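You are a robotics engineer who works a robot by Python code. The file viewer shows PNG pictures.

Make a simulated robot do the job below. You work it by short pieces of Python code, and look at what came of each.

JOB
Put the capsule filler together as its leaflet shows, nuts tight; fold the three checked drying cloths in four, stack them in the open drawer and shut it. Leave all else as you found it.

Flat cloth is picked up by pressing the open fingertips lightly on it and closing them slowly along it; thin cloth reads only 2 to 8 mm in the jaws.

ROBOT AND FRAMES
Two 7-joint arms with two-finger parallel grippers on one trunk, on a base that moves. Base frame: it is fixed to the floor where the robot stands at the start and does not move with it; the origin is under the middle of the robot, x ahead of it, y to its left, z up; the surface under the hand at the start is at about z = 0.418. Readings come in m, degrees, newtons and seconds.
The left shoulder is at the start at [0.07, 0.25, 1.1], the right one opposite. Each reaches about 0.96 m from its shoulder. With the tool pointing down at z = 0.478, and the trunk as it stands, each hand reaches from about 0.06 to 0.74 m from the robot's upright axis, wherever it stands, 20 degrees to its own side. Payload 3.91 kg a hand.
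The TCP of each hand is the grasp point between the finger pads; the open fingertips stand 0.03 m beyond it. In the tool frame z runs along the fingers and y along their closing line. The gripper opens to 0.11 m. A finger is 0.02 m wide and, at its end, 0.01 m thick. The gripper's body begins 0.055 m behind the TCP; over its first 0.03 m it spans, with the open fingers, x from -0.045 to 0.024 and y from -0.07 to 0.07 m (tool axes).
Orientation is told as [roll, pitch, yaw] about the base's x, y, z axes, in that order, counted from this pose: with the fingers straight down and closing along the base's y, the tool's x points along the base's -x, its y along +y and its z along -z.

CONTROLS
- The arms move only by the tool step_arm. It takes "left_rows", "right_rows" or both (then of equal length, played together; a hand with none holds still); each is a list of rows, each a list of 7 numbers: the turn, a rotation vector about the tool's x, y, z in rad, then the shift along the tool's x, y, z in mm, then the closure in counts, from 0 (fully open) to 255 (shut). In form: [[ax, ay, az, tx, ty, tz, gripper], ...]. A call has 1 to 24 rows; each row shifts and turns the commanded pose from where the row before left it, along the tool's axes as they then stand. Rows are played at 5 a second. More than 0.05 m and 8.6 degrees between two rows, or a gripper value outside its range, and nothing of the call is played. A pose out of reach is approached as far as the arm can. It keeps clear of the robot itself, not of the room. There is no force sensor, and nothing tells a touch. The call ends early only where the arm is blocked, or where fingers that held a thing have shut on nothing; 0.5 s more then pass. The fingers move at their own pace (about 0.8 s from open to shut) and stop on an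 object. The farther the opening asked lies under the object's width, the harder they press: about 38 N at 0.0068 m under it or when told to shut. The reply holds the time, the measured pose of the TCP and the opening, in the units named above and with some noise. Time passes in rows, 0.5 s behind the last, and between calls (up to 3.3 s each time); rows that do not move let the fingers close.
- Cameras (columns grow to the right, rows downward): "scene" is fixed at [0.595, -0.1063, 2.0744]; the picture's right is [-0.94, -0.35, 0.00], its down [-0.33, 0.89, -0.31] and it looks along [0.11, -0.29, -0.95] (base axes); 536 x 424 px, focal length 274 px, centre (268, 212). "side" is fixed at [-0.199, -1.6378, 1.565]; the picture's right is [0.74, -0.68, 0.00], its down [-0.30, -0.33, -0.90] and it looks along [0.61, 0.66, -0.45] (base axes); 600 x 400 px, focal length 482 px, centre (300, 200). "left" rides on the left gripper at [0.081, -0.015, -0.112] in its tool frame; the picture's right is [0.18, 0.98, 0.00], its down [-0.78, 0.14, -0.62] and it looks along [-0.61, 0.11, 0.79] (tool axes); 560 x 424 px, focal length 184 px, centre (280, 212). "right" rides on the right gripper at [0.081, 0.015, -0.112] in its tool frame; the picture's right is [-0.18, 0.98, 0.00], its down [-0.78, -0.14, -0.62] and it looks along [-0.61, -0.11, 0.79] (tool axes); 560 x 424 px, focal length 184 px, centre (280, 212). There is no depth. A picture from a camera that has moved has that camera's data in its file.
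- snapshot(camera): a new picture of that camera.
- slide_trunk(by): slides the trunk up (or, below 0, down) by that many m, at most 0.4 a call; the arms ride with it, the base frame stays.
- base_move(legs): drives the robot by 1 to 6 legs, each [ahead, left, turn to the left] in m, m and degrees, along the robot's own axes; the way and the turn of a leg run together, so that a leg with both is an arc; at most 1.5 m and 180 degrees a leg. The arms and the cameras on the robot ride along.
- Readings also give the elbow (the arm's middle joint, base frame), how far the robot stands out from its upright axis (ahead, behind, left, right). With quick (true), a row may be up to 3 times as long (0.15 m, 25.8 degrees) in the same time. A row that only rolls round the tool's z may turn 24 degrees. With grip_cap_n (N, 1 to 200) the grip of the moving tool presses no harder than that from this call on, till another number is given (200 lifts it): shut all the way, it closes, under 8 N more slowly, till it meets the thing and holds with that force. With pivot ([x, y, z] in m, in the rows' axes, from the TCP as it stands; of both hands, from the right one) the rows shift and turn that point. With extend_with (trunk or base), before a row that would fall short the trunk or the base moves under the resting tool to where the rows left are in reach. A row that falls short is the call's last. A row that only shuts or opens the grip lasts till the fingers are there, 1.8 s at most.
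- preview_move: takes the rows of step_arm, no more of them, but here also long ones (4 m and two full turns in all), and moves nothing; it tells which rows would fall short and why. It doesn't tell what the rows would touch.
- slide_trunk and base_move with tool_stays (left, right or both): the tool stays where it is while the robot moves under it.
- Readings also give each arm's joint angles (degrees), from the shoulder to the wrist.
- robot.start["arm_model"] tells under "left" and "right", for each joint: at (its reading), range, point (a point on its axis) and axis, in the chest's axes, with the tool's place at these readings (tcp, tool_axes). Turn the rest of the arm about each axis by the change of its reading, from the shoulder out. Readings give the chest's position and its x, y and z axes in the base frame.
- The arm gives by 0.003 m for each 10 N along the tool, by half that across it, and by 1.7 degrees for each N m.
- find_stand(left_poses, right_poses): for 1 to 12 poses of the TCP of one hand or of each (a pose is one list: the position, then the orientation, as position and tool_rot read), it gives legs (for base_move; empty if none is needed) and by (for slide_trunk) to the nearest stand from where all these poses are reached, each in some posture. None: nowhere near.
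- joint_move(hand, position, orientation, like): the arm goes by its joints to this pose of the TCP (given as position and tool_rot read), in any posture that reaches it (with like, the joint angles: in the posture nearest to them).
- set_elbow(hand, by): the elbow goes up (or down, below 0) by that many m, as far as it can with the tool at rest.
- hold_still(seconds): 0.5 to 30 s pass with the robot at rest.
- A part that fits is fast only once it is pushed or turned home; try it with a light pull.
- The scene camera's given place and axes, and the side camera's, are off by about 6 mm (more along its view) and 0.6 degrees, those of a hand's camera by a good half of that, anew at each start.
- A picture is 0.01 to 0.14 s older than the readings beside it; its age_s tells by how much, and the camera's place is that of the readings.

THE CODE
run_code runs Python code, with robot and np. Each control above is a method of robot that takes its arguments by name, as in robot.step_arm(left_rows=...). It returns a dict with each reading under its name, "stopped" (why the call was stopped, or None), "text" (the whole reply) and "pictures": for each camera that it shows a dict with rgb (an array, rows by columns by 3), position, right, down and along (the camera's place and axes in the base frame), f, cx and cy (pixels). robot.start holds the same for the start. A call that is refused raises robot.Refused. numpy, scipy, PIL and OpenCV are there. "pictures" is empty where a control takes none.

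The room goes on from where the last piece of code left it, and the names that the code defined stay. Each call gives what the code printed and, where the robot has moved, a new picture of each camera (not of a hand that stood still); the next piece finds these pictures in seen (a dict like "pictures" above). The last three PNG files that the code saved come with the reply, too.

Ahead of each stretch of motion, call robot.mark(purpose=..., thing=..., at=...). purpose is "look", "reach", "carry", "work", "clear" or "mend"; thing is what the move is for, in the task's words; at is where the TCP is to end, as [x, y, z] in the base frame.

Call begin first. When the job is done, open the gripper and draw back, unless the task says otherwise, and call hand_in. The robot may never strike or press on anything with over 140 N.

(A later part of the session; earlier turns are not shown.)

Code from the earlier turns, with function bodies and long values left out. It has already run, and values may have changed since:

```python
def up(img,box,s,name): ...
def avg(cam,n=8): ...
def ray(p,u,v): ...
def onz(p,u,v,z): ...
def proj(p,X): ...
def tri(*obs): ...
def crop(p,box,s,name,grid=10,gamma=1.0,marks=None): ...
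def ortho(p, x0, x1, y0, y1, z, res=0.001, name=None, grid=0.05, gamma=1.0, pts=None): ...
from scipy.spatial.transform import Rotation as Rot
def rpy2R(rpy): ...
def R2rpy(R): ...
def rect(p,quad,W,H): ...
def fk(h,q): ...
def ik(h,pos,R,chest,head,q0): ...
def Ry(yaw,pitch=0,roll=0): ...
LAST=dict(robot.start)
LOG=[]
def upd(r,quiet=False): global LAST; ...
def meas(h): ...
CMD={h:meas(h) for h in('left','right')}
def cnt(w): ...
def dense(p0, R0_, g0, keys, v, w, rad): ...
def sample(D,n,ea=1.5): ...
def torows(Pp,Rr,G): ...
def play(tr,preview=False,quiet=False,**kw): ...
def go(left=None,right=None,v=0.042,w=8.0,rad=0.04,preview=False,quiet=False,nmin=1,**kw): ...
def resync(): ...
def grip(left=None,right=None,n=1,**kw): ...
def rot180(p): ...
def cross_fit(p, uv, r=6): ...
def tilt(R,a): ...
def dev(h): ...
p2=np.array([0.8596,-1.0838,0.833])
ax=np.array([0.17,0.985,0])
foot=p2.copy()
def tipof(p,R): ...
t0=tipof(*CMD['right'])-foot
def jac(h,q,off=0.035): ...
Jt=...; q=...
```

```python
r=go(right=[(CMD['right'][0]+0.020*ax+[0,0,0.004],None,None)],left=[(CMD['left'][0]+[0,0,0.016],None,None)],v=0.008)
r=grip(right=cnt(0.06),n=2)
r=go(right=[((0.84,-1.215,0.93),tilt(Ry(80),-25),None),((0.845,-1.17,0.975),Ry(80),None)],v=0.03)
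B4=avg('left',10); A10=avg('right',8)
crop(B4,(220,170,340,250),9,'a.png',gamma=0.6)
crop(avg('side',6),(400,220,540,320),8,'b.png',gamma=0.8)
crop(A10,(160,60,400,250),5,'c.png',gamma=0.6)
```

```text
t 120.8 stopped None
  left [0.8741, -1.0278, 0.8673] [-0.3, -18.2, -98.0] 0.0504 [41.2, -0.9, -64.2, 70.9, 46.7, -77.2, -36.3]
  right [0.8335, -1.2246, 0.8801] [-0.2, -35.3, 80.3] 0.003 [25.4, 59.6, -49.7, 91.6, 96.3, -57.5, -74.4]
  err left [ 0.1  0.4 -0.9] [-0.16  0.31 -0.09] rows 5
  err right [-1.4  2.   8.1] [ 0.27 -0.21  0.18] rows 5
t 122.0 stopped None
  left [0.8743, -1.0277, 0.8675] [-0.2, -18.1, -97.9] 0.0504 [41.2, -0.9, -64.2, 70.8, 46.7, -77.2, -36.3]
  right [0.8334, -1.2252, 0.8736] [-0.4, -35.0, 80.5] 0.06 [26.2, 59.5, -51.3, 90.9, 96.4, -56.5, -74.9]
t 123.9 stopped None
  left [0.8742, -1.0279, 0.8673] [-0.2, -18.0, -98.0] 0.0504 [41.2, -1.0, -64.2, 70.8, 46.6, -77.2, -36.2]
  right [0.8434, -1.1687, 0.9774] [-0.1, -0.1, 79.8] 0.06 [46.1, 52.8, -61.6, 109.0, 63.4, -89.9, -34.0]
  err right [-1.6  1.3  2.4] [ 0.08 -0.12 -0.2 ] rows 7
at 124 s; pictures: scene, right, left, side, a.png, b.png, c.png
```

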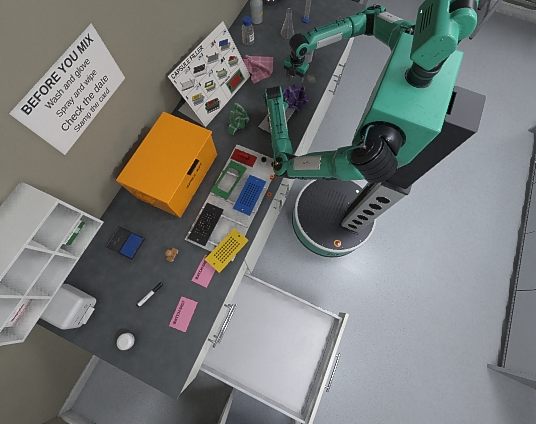

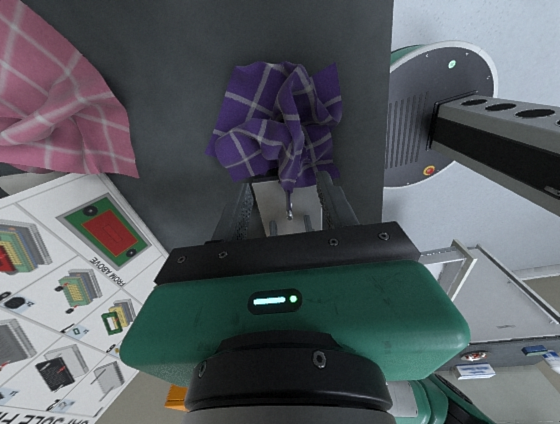

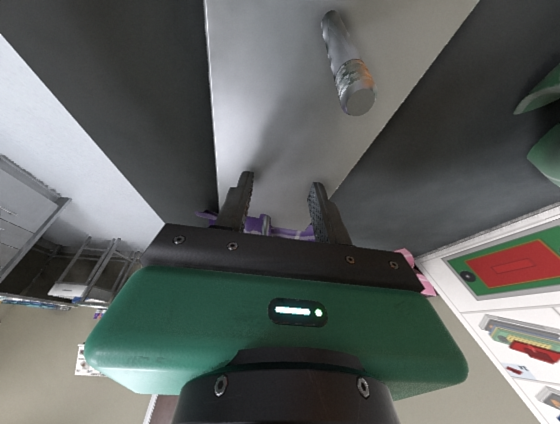

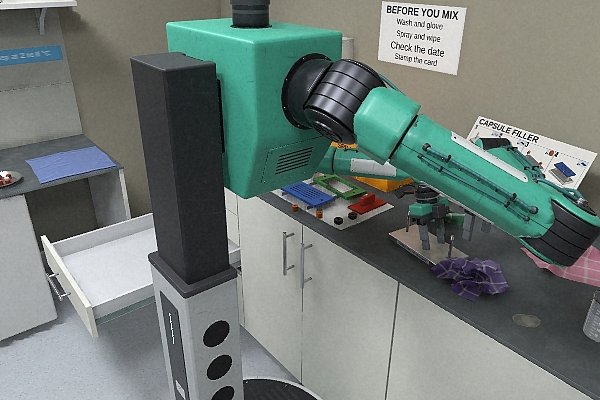

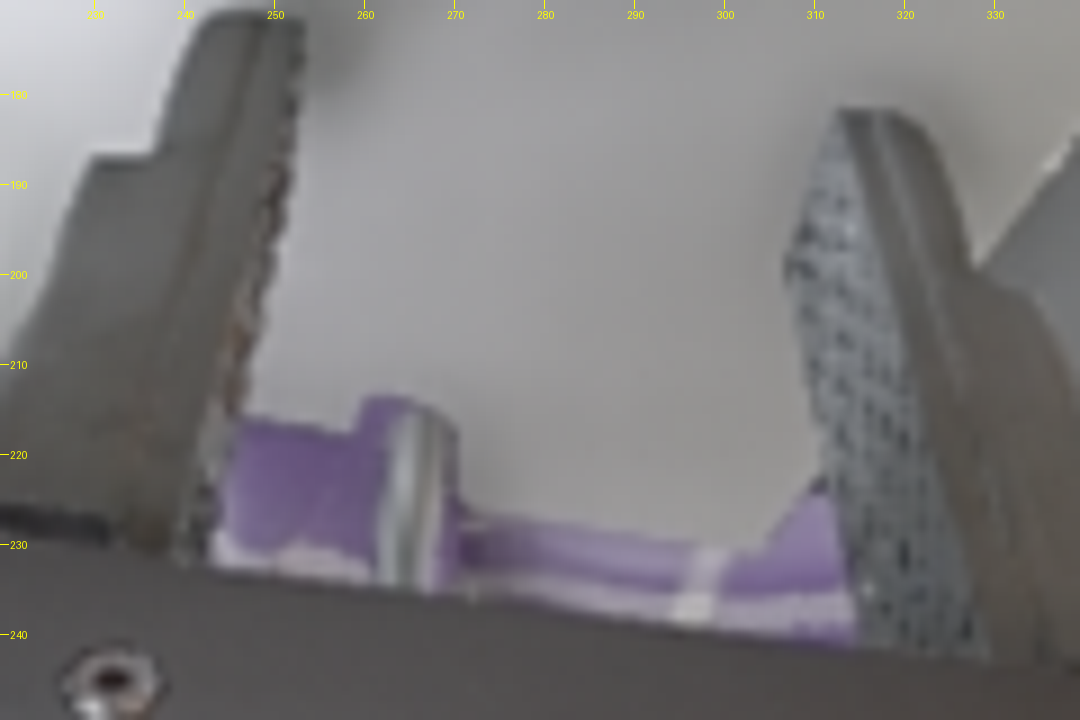

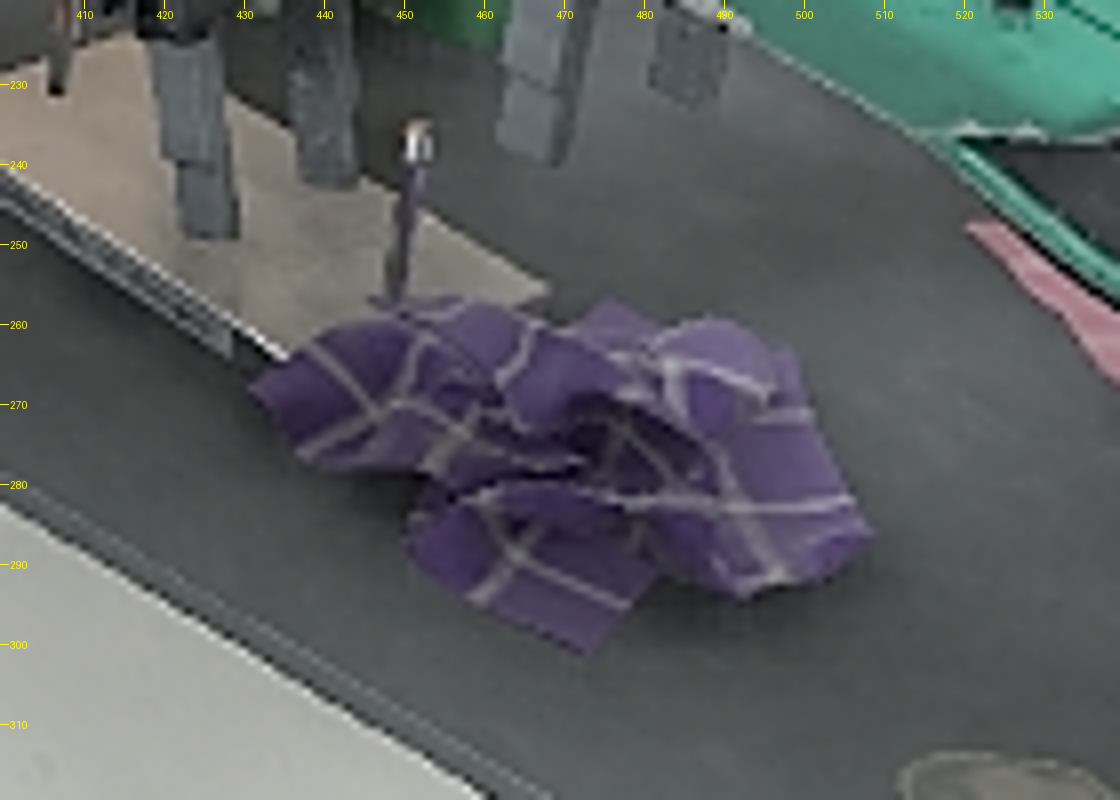

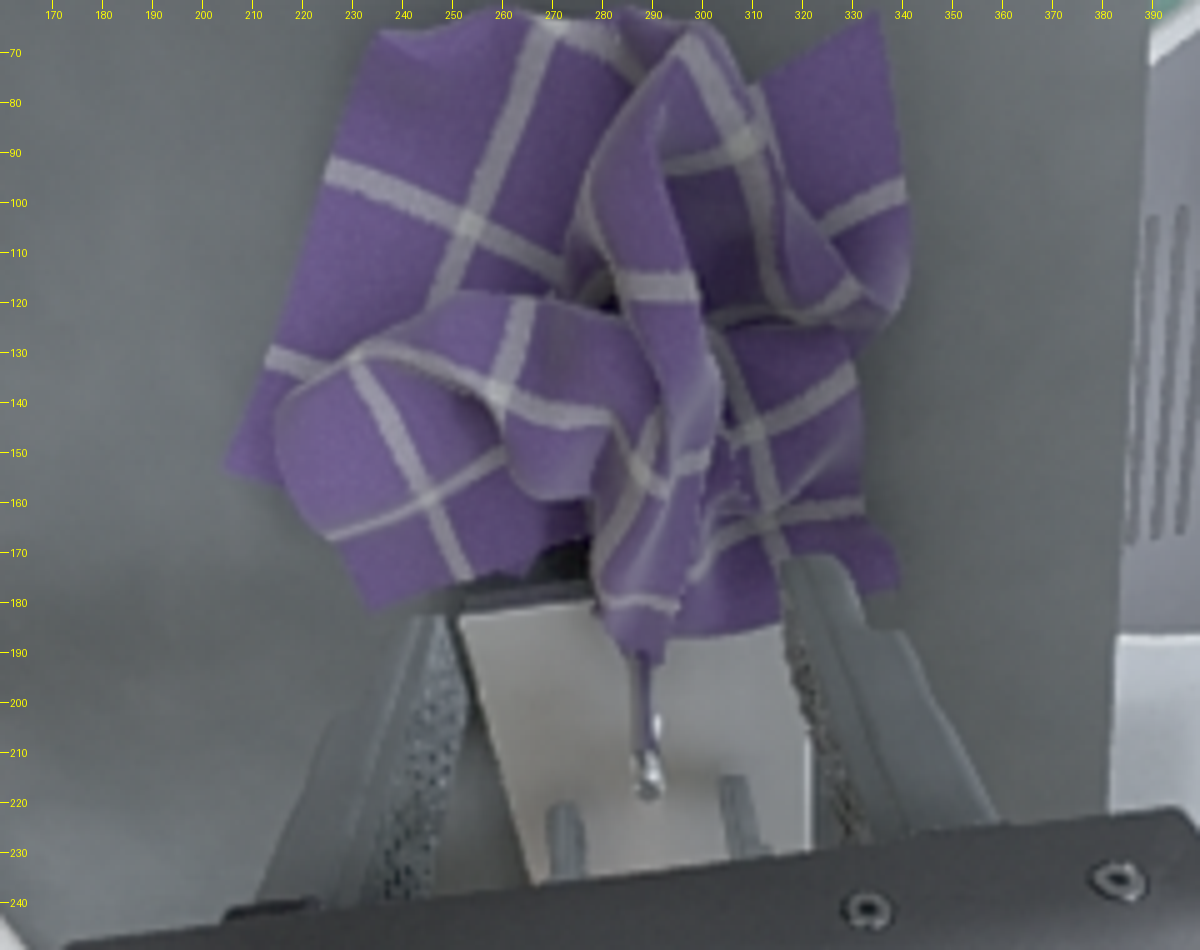

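```python
D10=avg('side',8); S10=avg('scene',8)
for k,a,b in[('FL',(339,177),(430.5,268.5)),('FLx',(313,163.5),(447,270.5)),('FLe',(332,160.5),(436.5,277)),('BL',(233,181),(475.5,257)),('BLx',(245,159),(482,264)),('post',(289.3,217),(451.8,235)),('plateBR',(251,182.8),(468.3,255.5)),('FR',(335,61),(472.5,301.5))]:
    print(k,*tri((A10,*a),(D10,*b)),onz(A10,*a,0.817))
ortho(A10,0.7,1.05,-1.32,-1.0,0.825,0.00035,'a.png',gamma=0.6,grid=0.02)
crop(S10,(265,70,320,125),16,'b.png',gamma=0.7)
```

```text
FL [ 0.7752 -1.0912  0.8327] [0.0005, 0.0005] [ 0.7729 -1.0823  0.817 ]
FLx [ 0.807  -1.1229  0.8268] [0.0013, 0.0013] [ 0.807  -1.1198  0.817 ]
FLe [ 0.7778 -1.1115  0.8141] [0.0013, 0.0013] [ 0.7784 -1.1143  0.817 ]
BL [ 0.9392 -1.1339  0.8158] [0.002, 0.002] [ 0.9389 -1.1364  0.817 ]
BLx [ 0.8988 -1.1692  0.8305] [0.0018, 0.0018] [ 0.9028 -1.1633  0.817 ]
post [ 0.857  -1.095   0.9024] [0.0025, 0.0025] [ 0.8762 -1.0305  0.817 ]
plateBR [ 0.9069 -1.1274  0.8317] [0.0021, 0.0021] [ 0.9124 -1.1229  0.817 ]
FR [ 0.7524 -1.2299  0.8164] [0.0013, 0.0013] [ 0.753  -1.2312  0.817 ]
at 124 s; pictures: a.png, b.png
```

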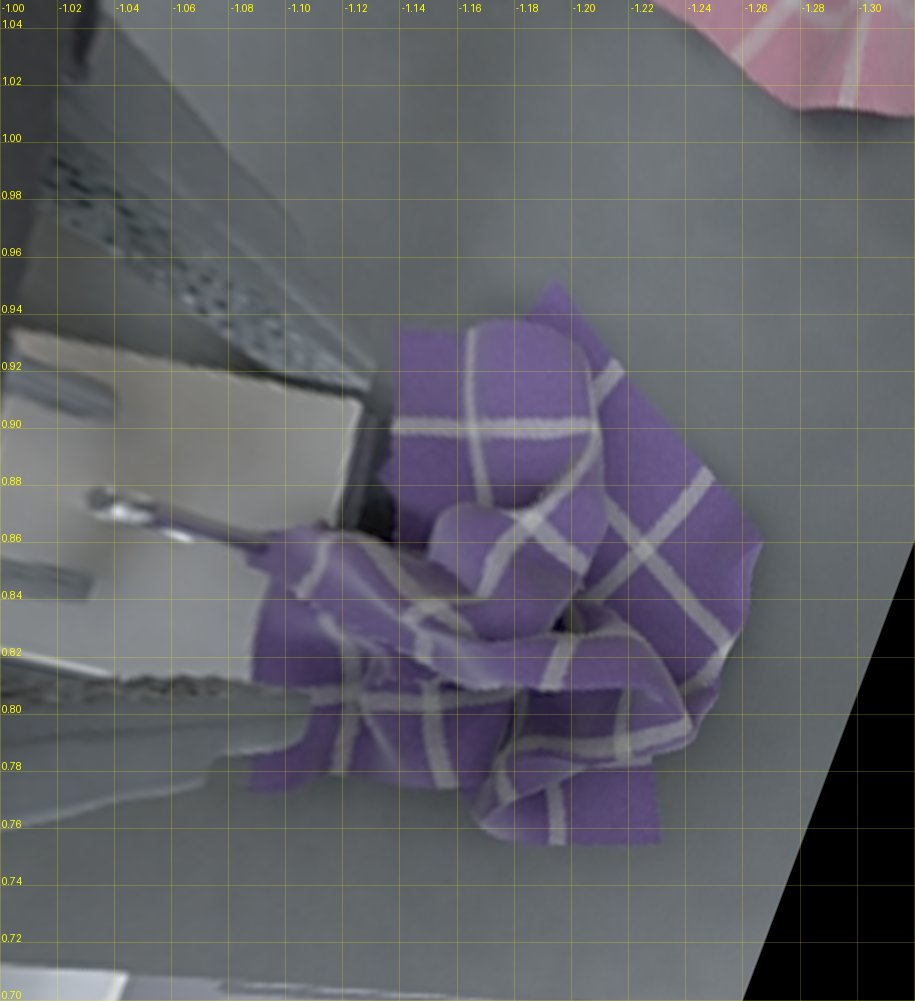

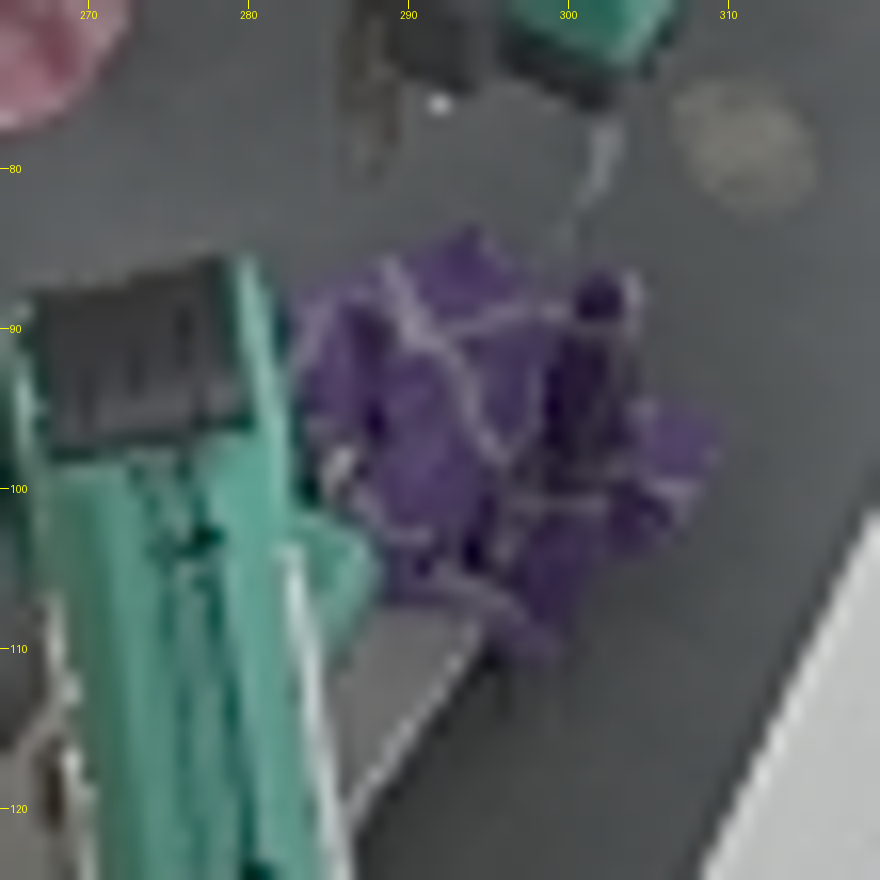

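```python
CMD['right']=(CMD['right'][0]+np.array([-0.001,0.001,0.002]),CMD['right'][1])
robot.mark(purpose='mend',thing='corners of the purple drying cloth, to lift its edge off the post',at=[0.913,-1.151,0.853])
kr=[((0.913,-1.151,0.905),Ry(88),cnt(0.042)),((0.913,-1.151,0.853),None,None,0.012)]
kl=[((0.872,-1.005,0.93),None,None),((0.79,-1.03,0.95),Ry(-40),None)]
go(right=kr,left=kl,v=0.03,preview=True)
r=go(right=kr,left=kl,v=0.03,rad=0.02)
crop(avg('right',6),(180,110,380,250),6,'a.png',gamma=0.6)
```

```text
12 rows: every row is in reach
t 126.8 stopped None
  left [0.79, -1.0286, 0.9499] [0.0, 0.2, -40.2] 0.0504 [38.1, -7.5, -63.4, 85.5, 32.1, -107.8, 33.6]
  right [0.9128, -1.1508, 0.8562] [0.3, 0.0, 87.8] 0.0417 [44.8, 39.4, -66.6, 84.6, 57.2, -79.5, -50.6]
  err left [ 0.   1.4 -0.1] [ 0.13  0.15 -0.2 ] rows 12
  err right [-0.2  0.2  3.2] [ 0.01  0.3  -0.2 ] rows 12
at 127 s; pictures: scene, right, left, side, a.png
```

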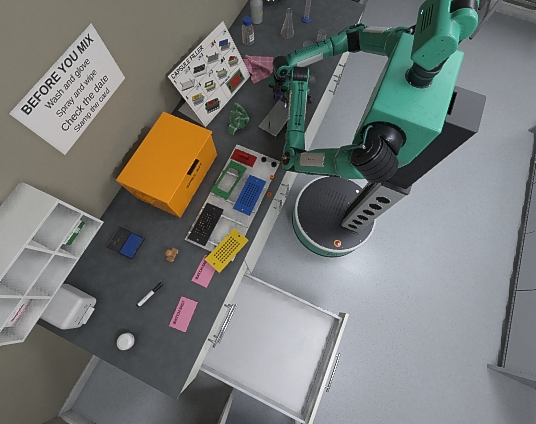

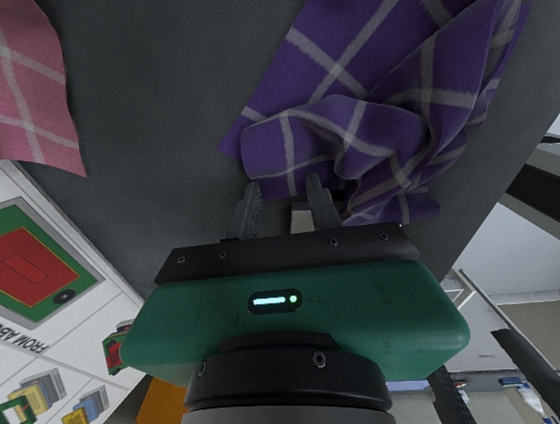

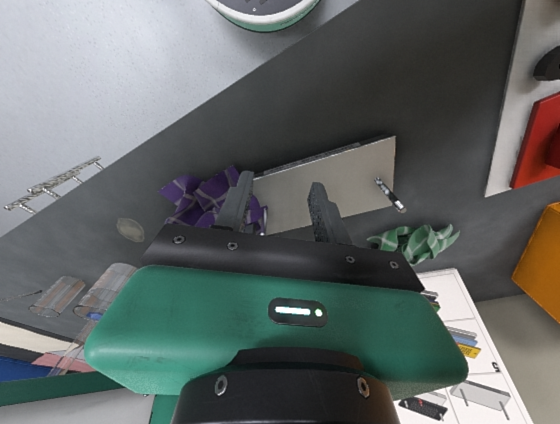

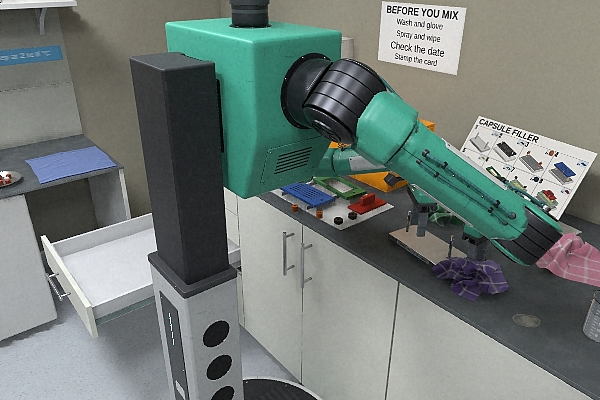

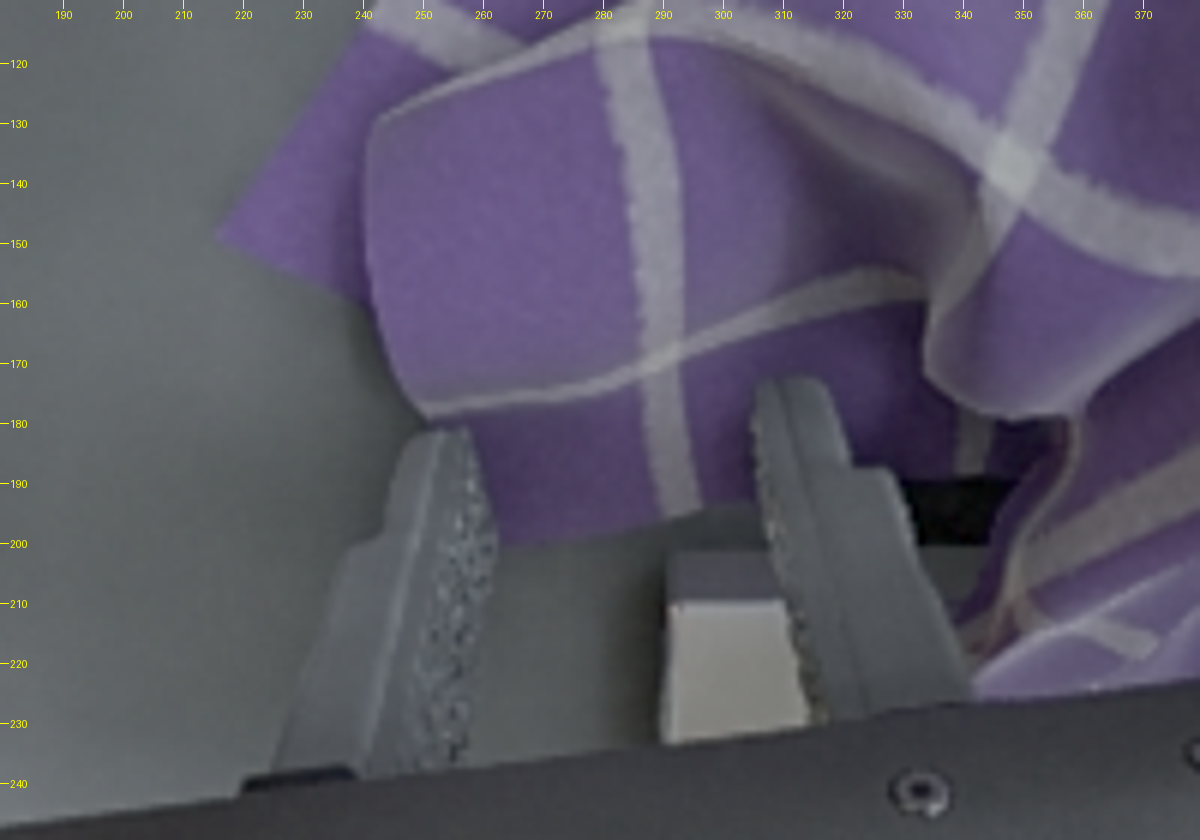

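```python
r=grip(right=255,n=3)
kr=[((0.915,-1.151,0.875),None,None),((0.935,-1.128,0.905),None,None)]
kl=[((0.784,-1.10,0.925),Ry(-10),cnt(0.05)),((0.782,-1.108,0.89),None,None)]
go(right=kr,left=kl,v=0.03,preview=True)
r=go(right=kr,left=kl,v=0.025,rad=0.015)
B5=avg('left',8)
crop(B5,(180,110,380,250),6,'a.png',gamma=0.6)
crop(avg('side',6),(400,220,540,320),8,'b.png',gamma=0.8)
```

```text
t 133.2 stopped None
  left [0.7902, -1.0287, 0.9501] [0.0, 0.2, -40.3] 0.0504 [38.1, -7.5, -63.4, 85.6, 32.1, -107.8, 33.5]
  right [0.9132, -1.1507, 0.8566] [-0.2, 0.1, 88.1] 0.0045 [44.7, 39.6, -66.6, 85.0, 56.8, -79.2, -50.7]
7 rows: every row is in reach
t 135.8 stopped None
  left [0.7811, -1.1077, 0.8901] [0.0, 0.1, -10.0] 0.0504 [50.1, -14.6, -83.6, 66.2, 48.0, -88.5, 73.0]
  right [0.9344, -1.1278, 0.9053] [0.1, 0.0, 88.2] 0.0024 [49.7, 37.8, -66.6, 86.5, 59.2, -84.7, -48.5]
  err left [-0.9  0.3  0.1] [0.02 0.1  0.  ] rows 7
  err right [-0.6  0.2  0.3] [0.  0.1 0.2] rows 7
at 136 s; pictures: scene, right, left, side, a.png, b.png
```

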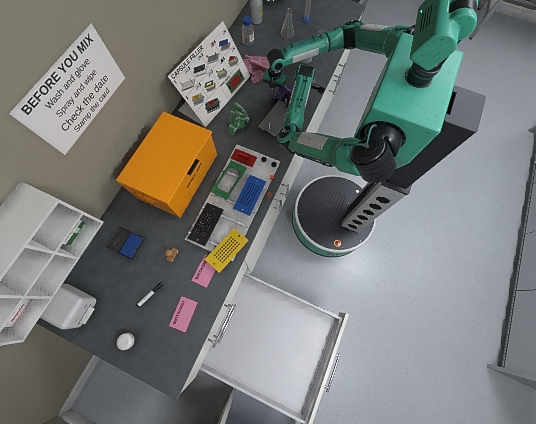

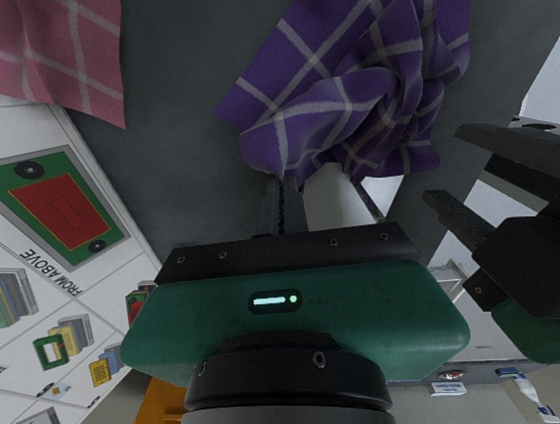

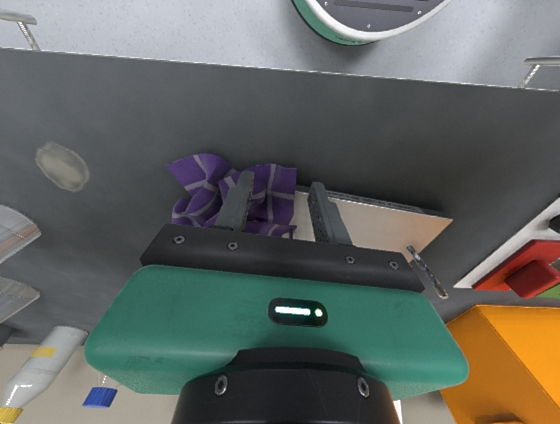

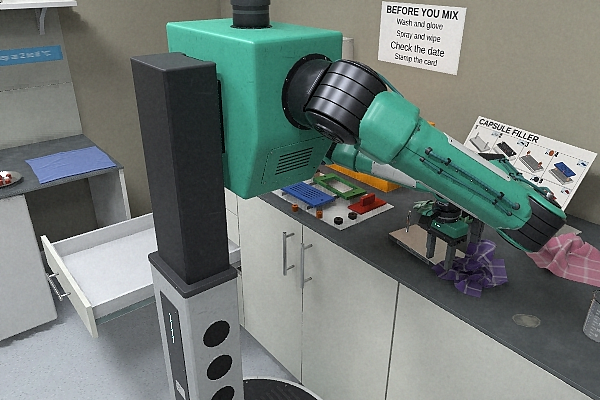

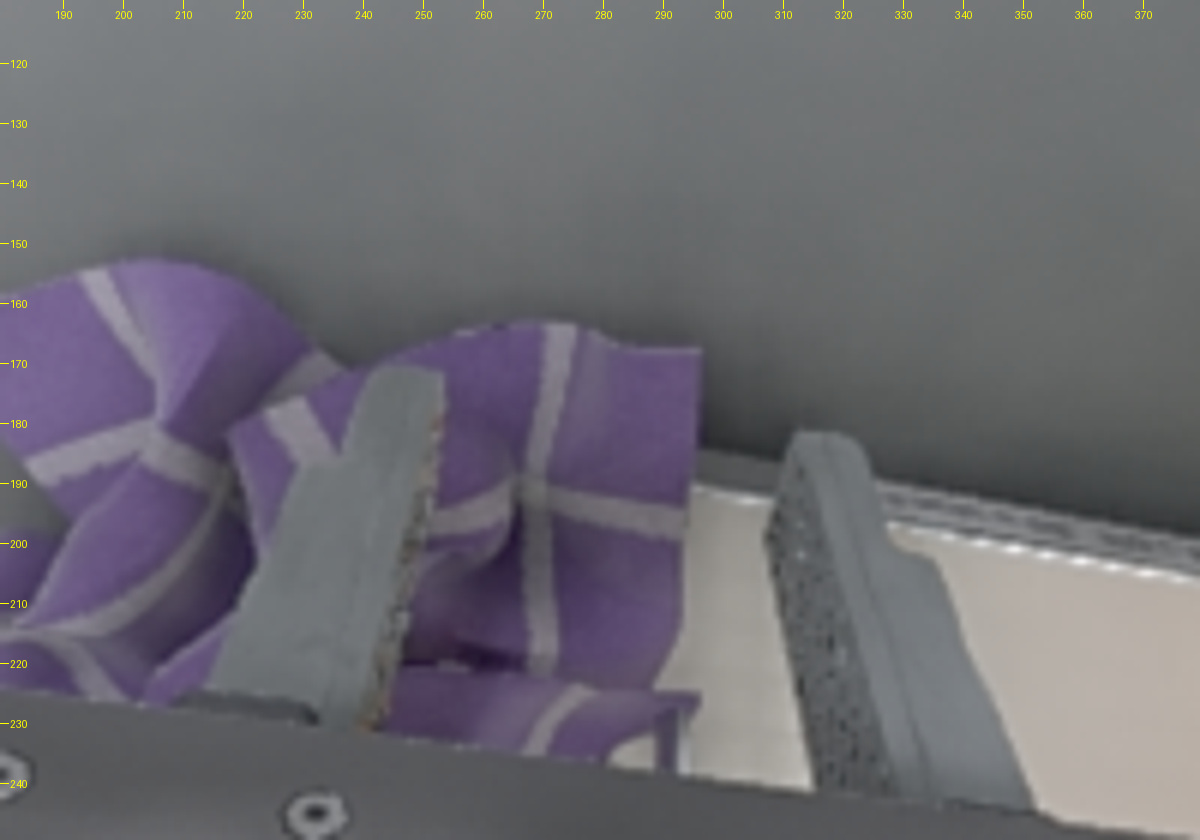

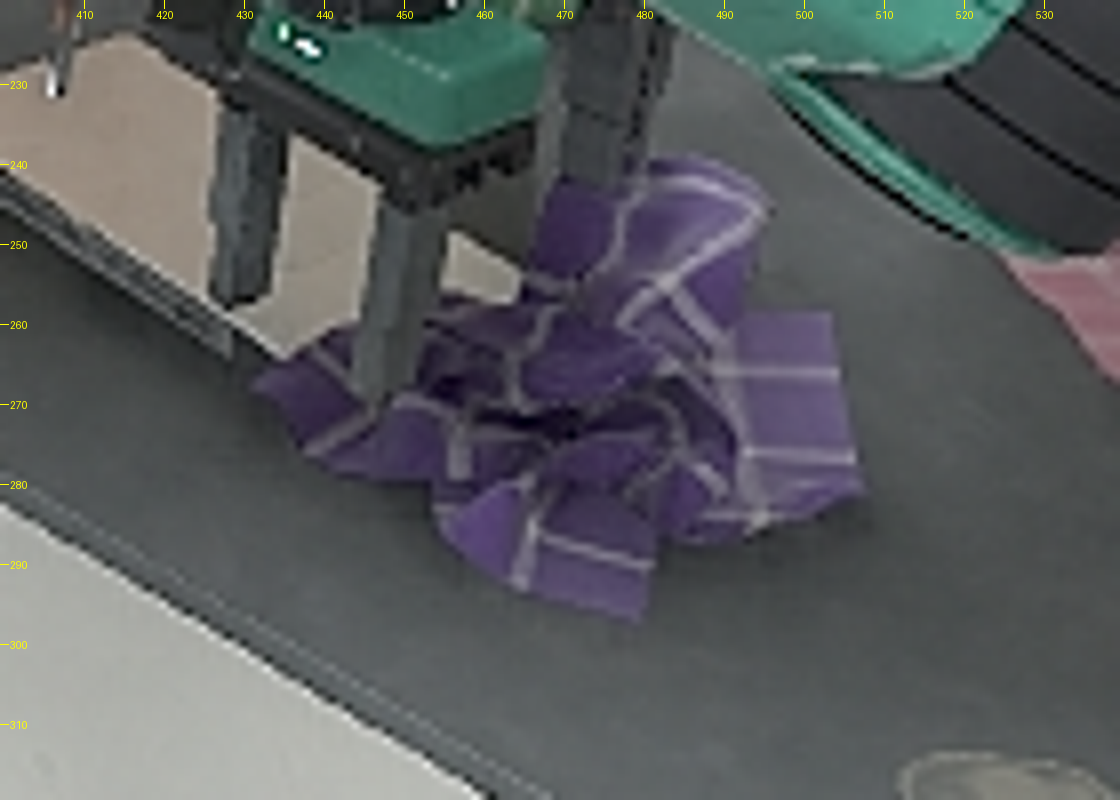

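```python
print(onz(B5,294.5,190.5,0.833),onz(B5,378,206,0.833),onz(B5,296.3,167.5,0.831),onz(B5,273,163.5,0.818),onz(B5,246,168,0.818),onz(B5,292,225.5,0.833))
robot.mark(purpose='mend',thing='front corner of the purple drying cloth',at=[0.781,-1.106,0.852])
r=go(left=[((0.781,-1.106,0.852),None,cnt(0.048))],v=0.012)
crop(avg('left',6),(180,110,380,250),6,'a.png',gamma=0.6)
```

```text
[ 0.8021 -1.0919  0.833 ] [ 0.8223 -0.9955  0.833 ] [ 0.7767 -1.0913  0.831 ] [ 0.7781 -1.115   0.818 ] [ 0.7833 -1.1441  0.818 ] [ 0.8527 -1.0924  0.833 ]
t 137.3 stopped None
  left [0.7815, -1.1056, 0.8515] [0.1, 0.1, -10.0] 0.0474 [48.3, -15.2, -85.8, 61.6, 47.3, -84.0, 71.4]
  right [0.9345, -1.1277, 0.9049] [0.1, 0.0, 88.2] 0.0024 [49.7, 37.8, -66.5, 86.5, 59.2, -84.7, -48.5]
  err left [ 0.5  0.4 -0.5] [ 0.12  0.08 -0.  ] rows 5
at 137 s; pictures: scene, left, side, a.png
```

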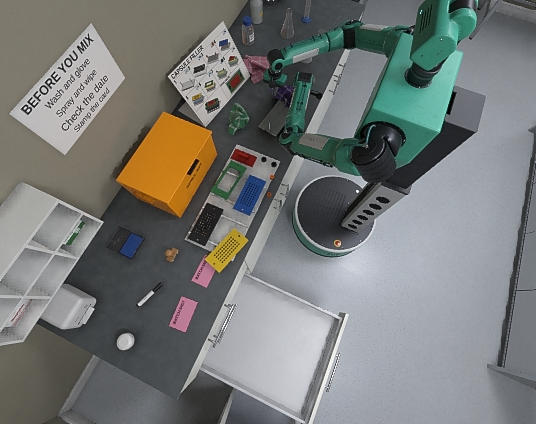

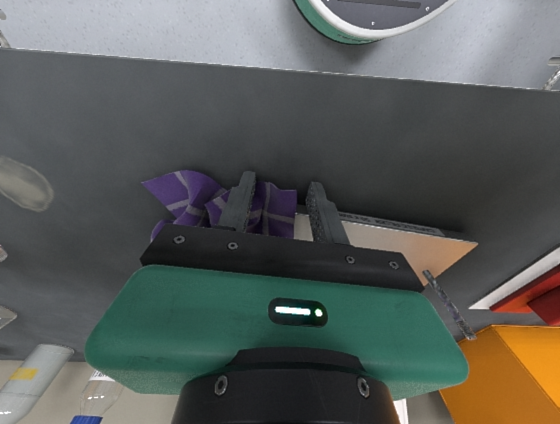

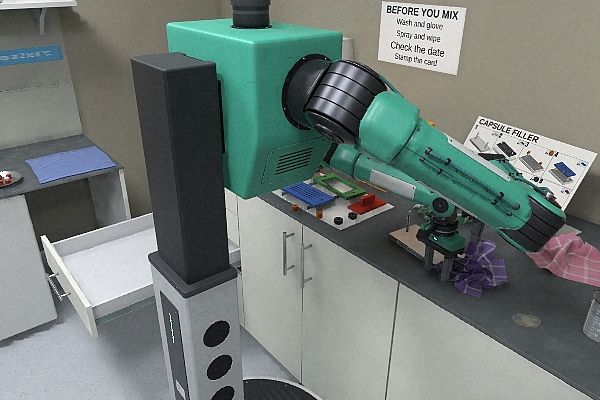

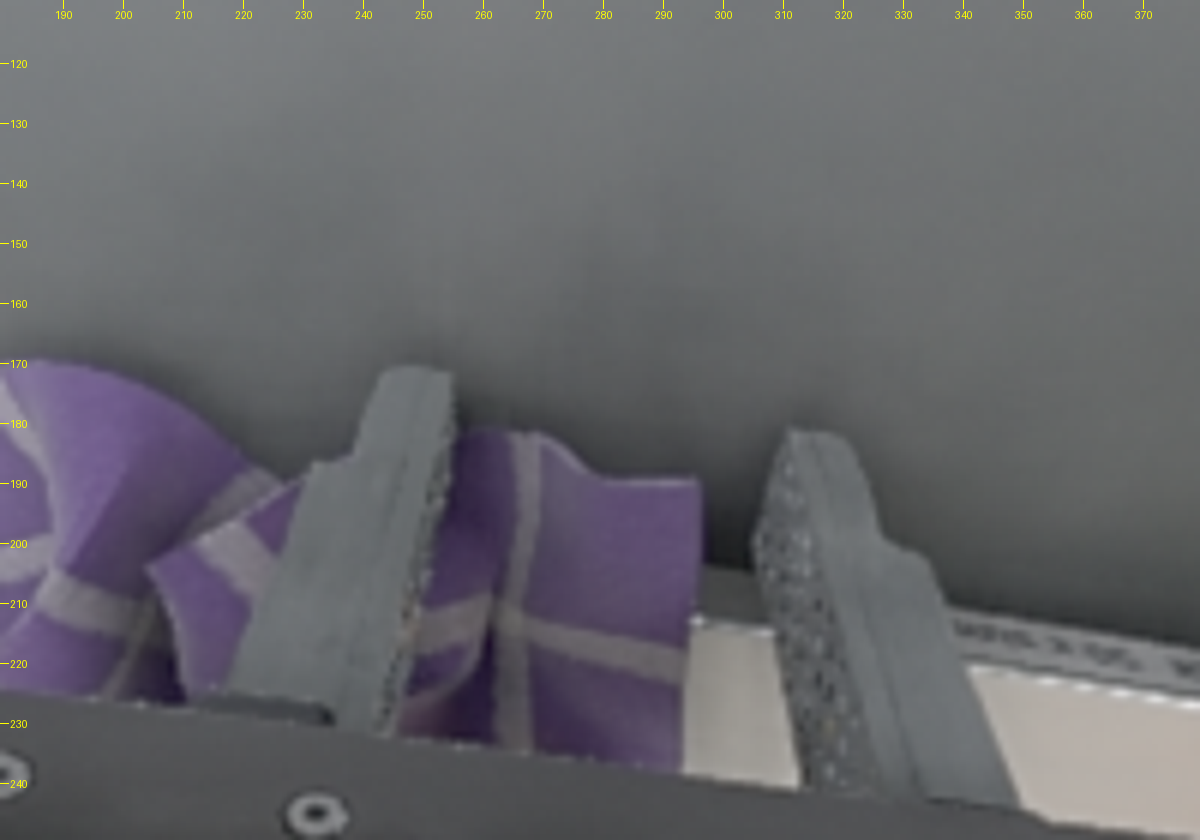

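```python
r=go(left=[((0.7845,-1.106,0.8495),None,None)],v=0.012)
r=grip(left=255,n=3)
p2=np.array([0.8555,-1.0945,0.833])
RL=tilt(Ry(-10),-12)
robot.mark(purpose='work',thing='edge of the purple drying cloth, lifted off the post',at=[0.79,-1.085,0.925])
kl=[((0.783,-1.10,0.875),None,None),(np.array([0.80,-1.085,0.893])-0.033*RL[:,2],RL,None)]
kr=[((0.937,-1.108,0.955),Ry(84),None)]
go(right=kr,left=kl,v=0.03,preview=True)
r=go(right=kr,left=kl,v=0.012,rad=0.015)
crop(avg('left',6),(180,110,380,250),6,'a.png',gamma=0.6)
crop(avg('side',6),(380,190,540,320),7,'b.png',gamma=0.8)
crop(avg('right',6),(230,80,430,250),6,'c.png',gamma=0.6)
```

```text
t 137.9 stopped None
  left [0.7844, -1.106, 0.8494] [0.0, 0.1, -10.0] 0.0474 [48.3, -15.4, -85.7, 60.7, 47.3, -83.5, 70.9]
  right [0.9343, -1.1276, 0.905] [0.1, 0.0, 88.2] 0.0024 [49.6, 37.8, -66.5, 86.5, 59.2, -84.7, -48.5]
  err left [-0.1  0.  -0.1] [0.02 0.1  0.  ] rows 1
t 144.1 stopped None
  left [0.7845, -1.1052, 0.8496] [0.1, 0.3, -10.0] 0.0021 [48.3, -15.3, -85.6, 60.8, 47.4, -83.7, 70.8]
  right [0.9345, -1.1276, 0.9049] [0.1, 0.0, 88.2] 0.0024 [49.6, 37.8, -66.5, 86.5, 59.2, -84.7, -48.5]
5 rows: every row is in reach
t 146.5 stopped None
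  left [0.7943, -1.0832, 0.9232] [-0.1, -11.6, -9.9] 0.0021 [53.0, -9.0, -86.7, 79.4, 40.7, -89.5, 80.5]
  right [0.936, -1.107, 0.9545] [-0.2, 0.2, 84.1] 0.0024 [52.3, 37.1, -64.8, 90.9, 60.2, -90.5, -41.1]
  err left [ 1.1  0.6 -2.1] [-0.03  0.41  0.08] rows 9
  err right [-1.   1.  -0.5] [-0.22 -0.18  0.1 ] rows 9
at 147 s; pictures: scene, right, left, side, a.png, b.png, c.png
```

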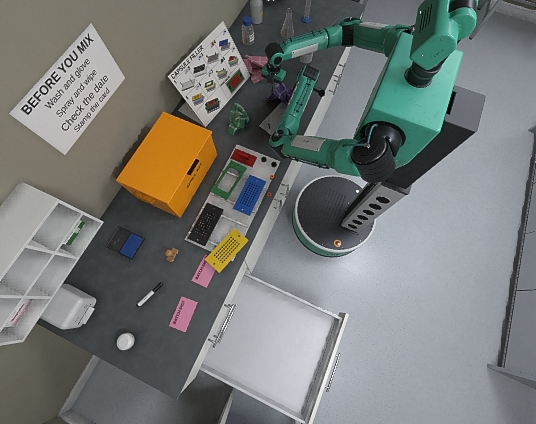

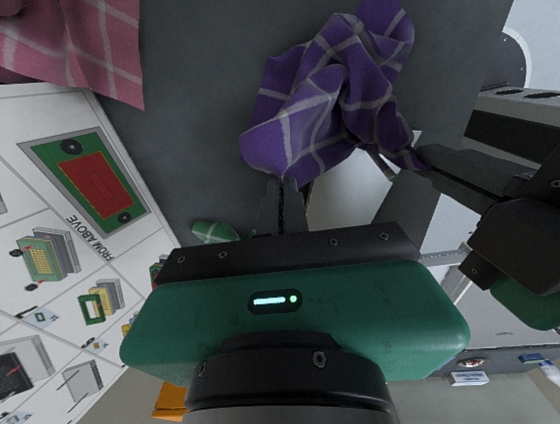

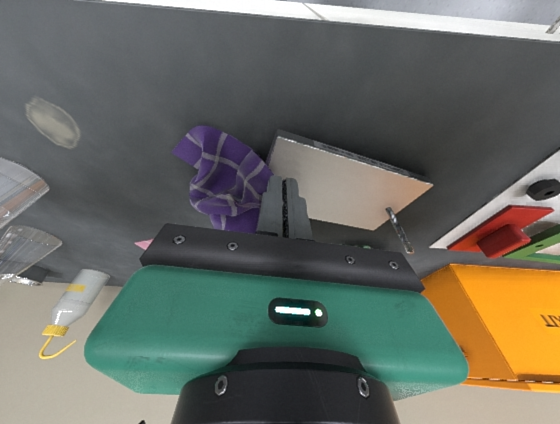

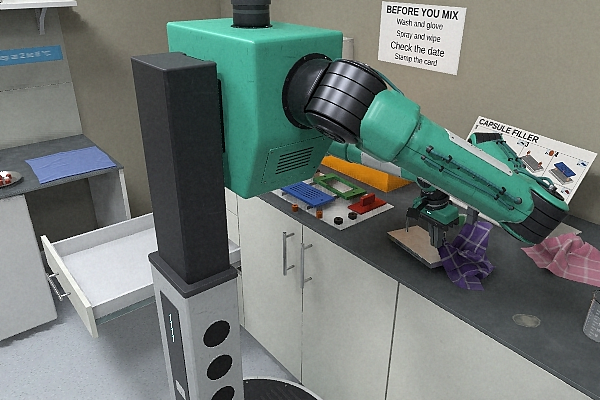

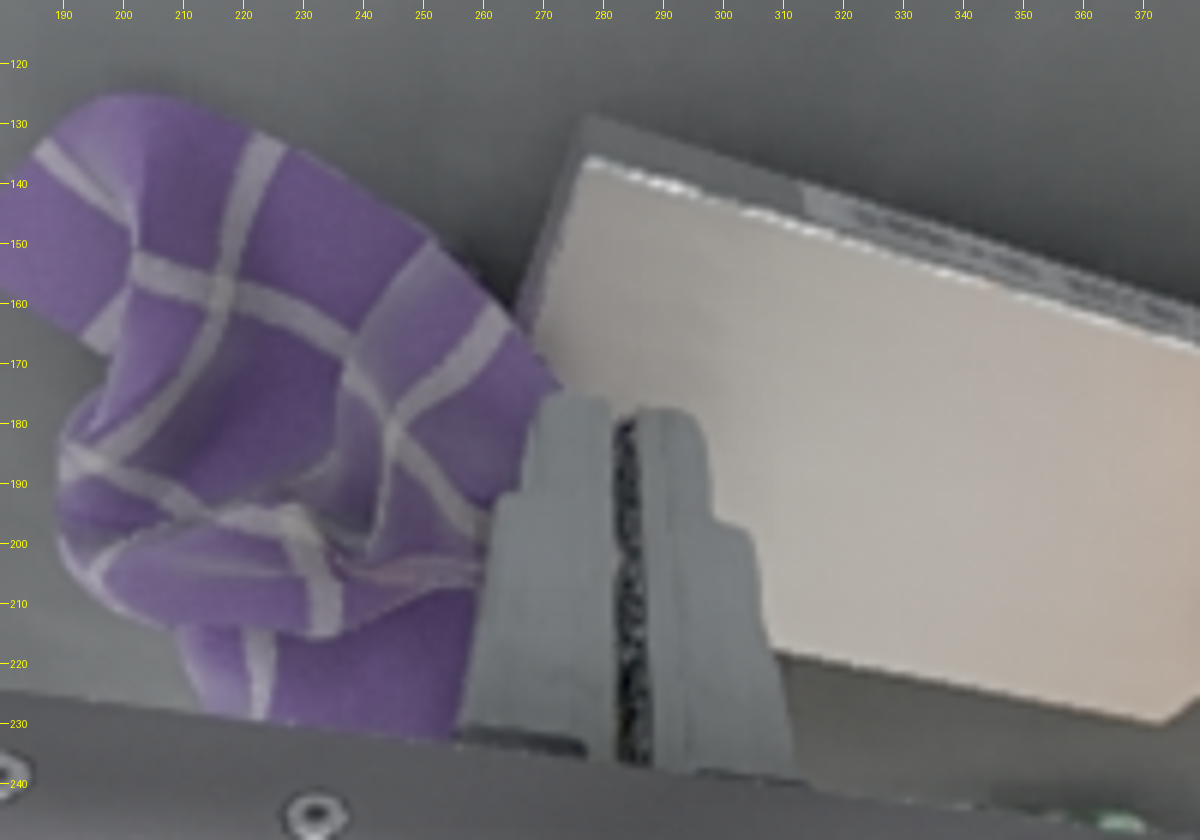

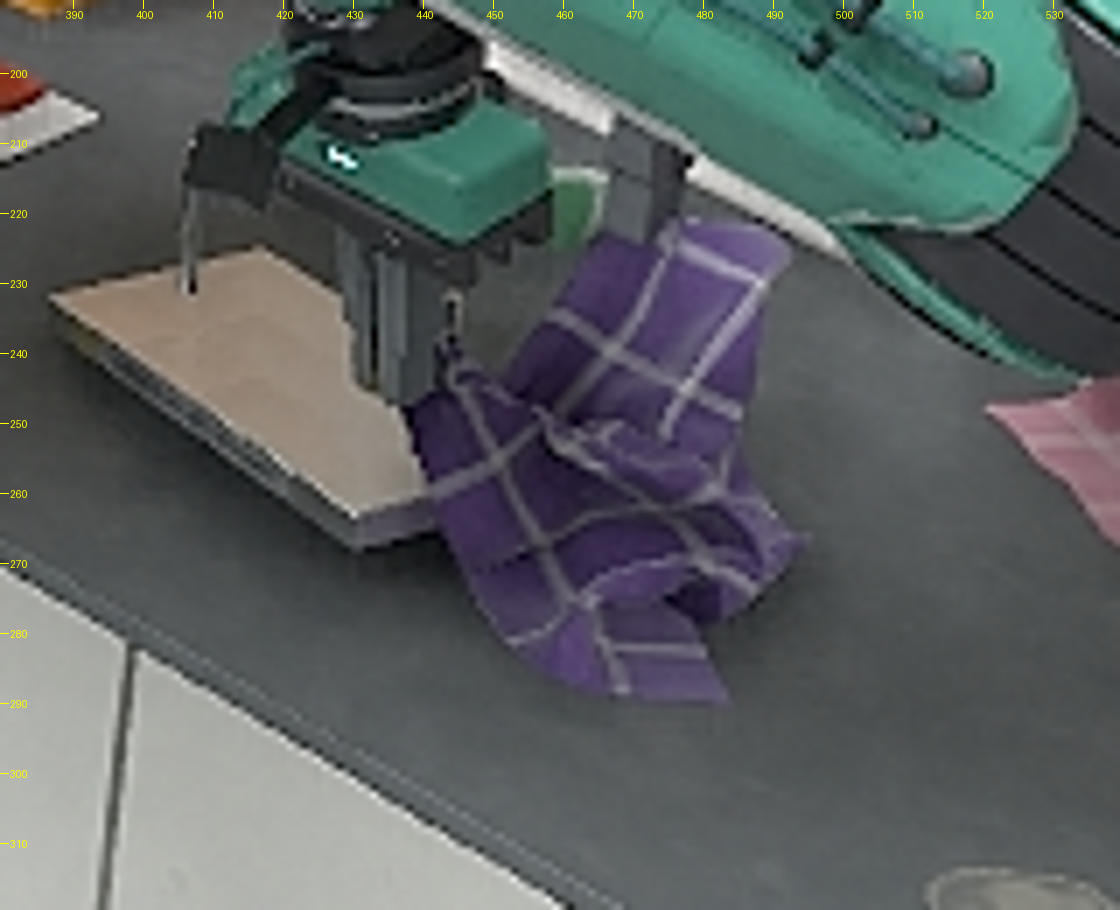

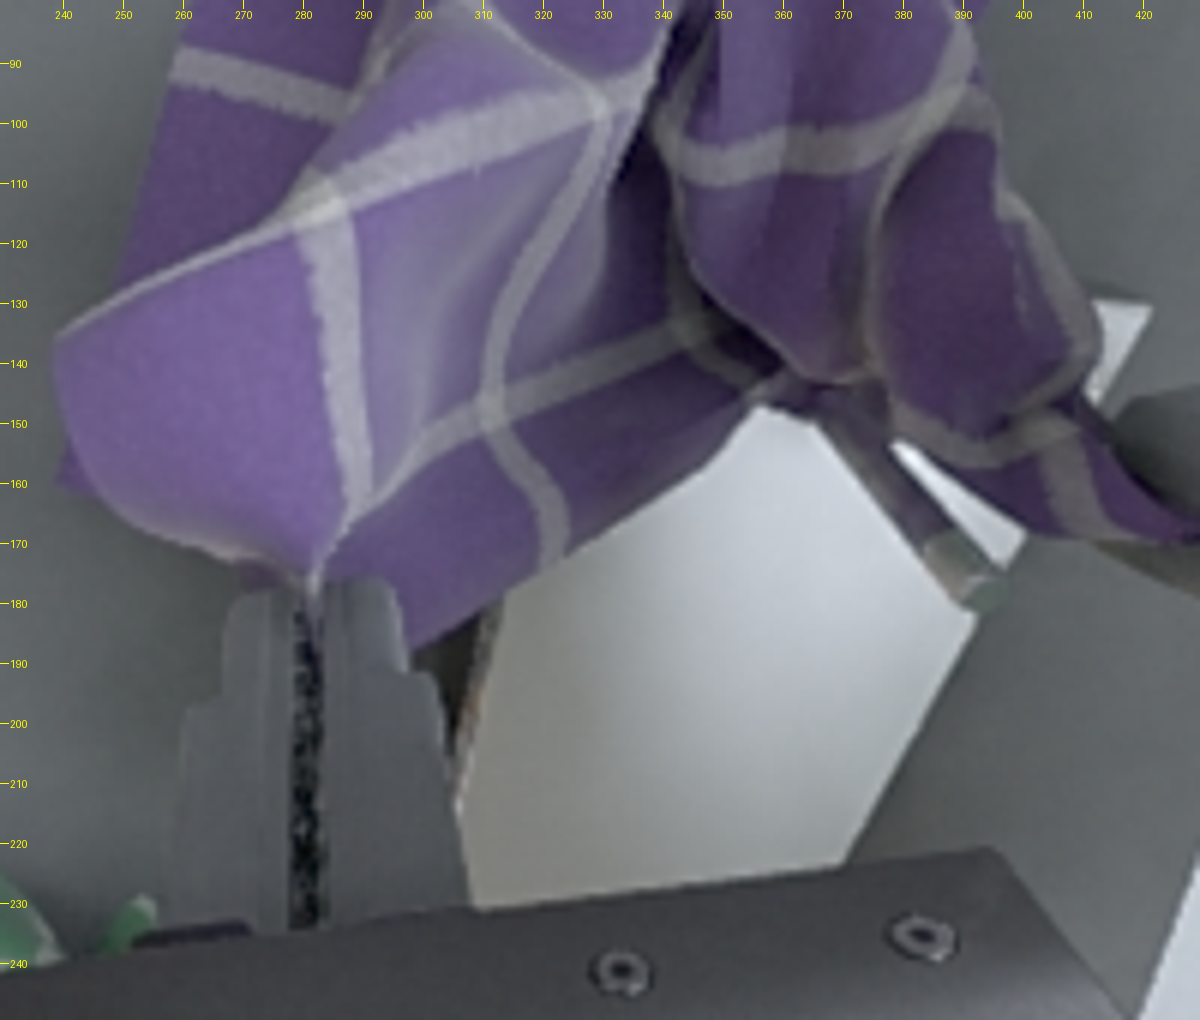

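```python
for i in range(4):
    r=go(right=[(CMD['right'][0]+[-0.003,0.004,0.007],None,None)],v=0.01,quiet=True)
    print(i,dev('left').round(1),dev('right').round(1),r['left_gripper_width'],r['right_gripper_width'],r['stopped'])
    if dev('right')[2]<-1.5 or r['stopped']: break
crop(avg('side',6),(380,190,540,320),7,'b.png',gamma=0.8)
crop(avg('right',10),(290,100,450,220),8,'c.png',gamma=0.6)
```

```text
0 [ 1.   0.5 -1.9] [-0.4  0.4 -0.6] 0.0021 0.0024 None
1 [ 0.9  0.5 -1.7] [-1.3  0.9 -0.5] 0.0021 0.0024 None
2 [ 0.9  0.5 -1.6] [-0.8  0.8 -1.1] 0.0021 0.0024 None
3 [ 0.8  0.8 -1.1] [-1.6  0.1 -0.3] 0.0021 0.0024 None
at 150 s; pictures: scene, right, side, b.png, c.png
```

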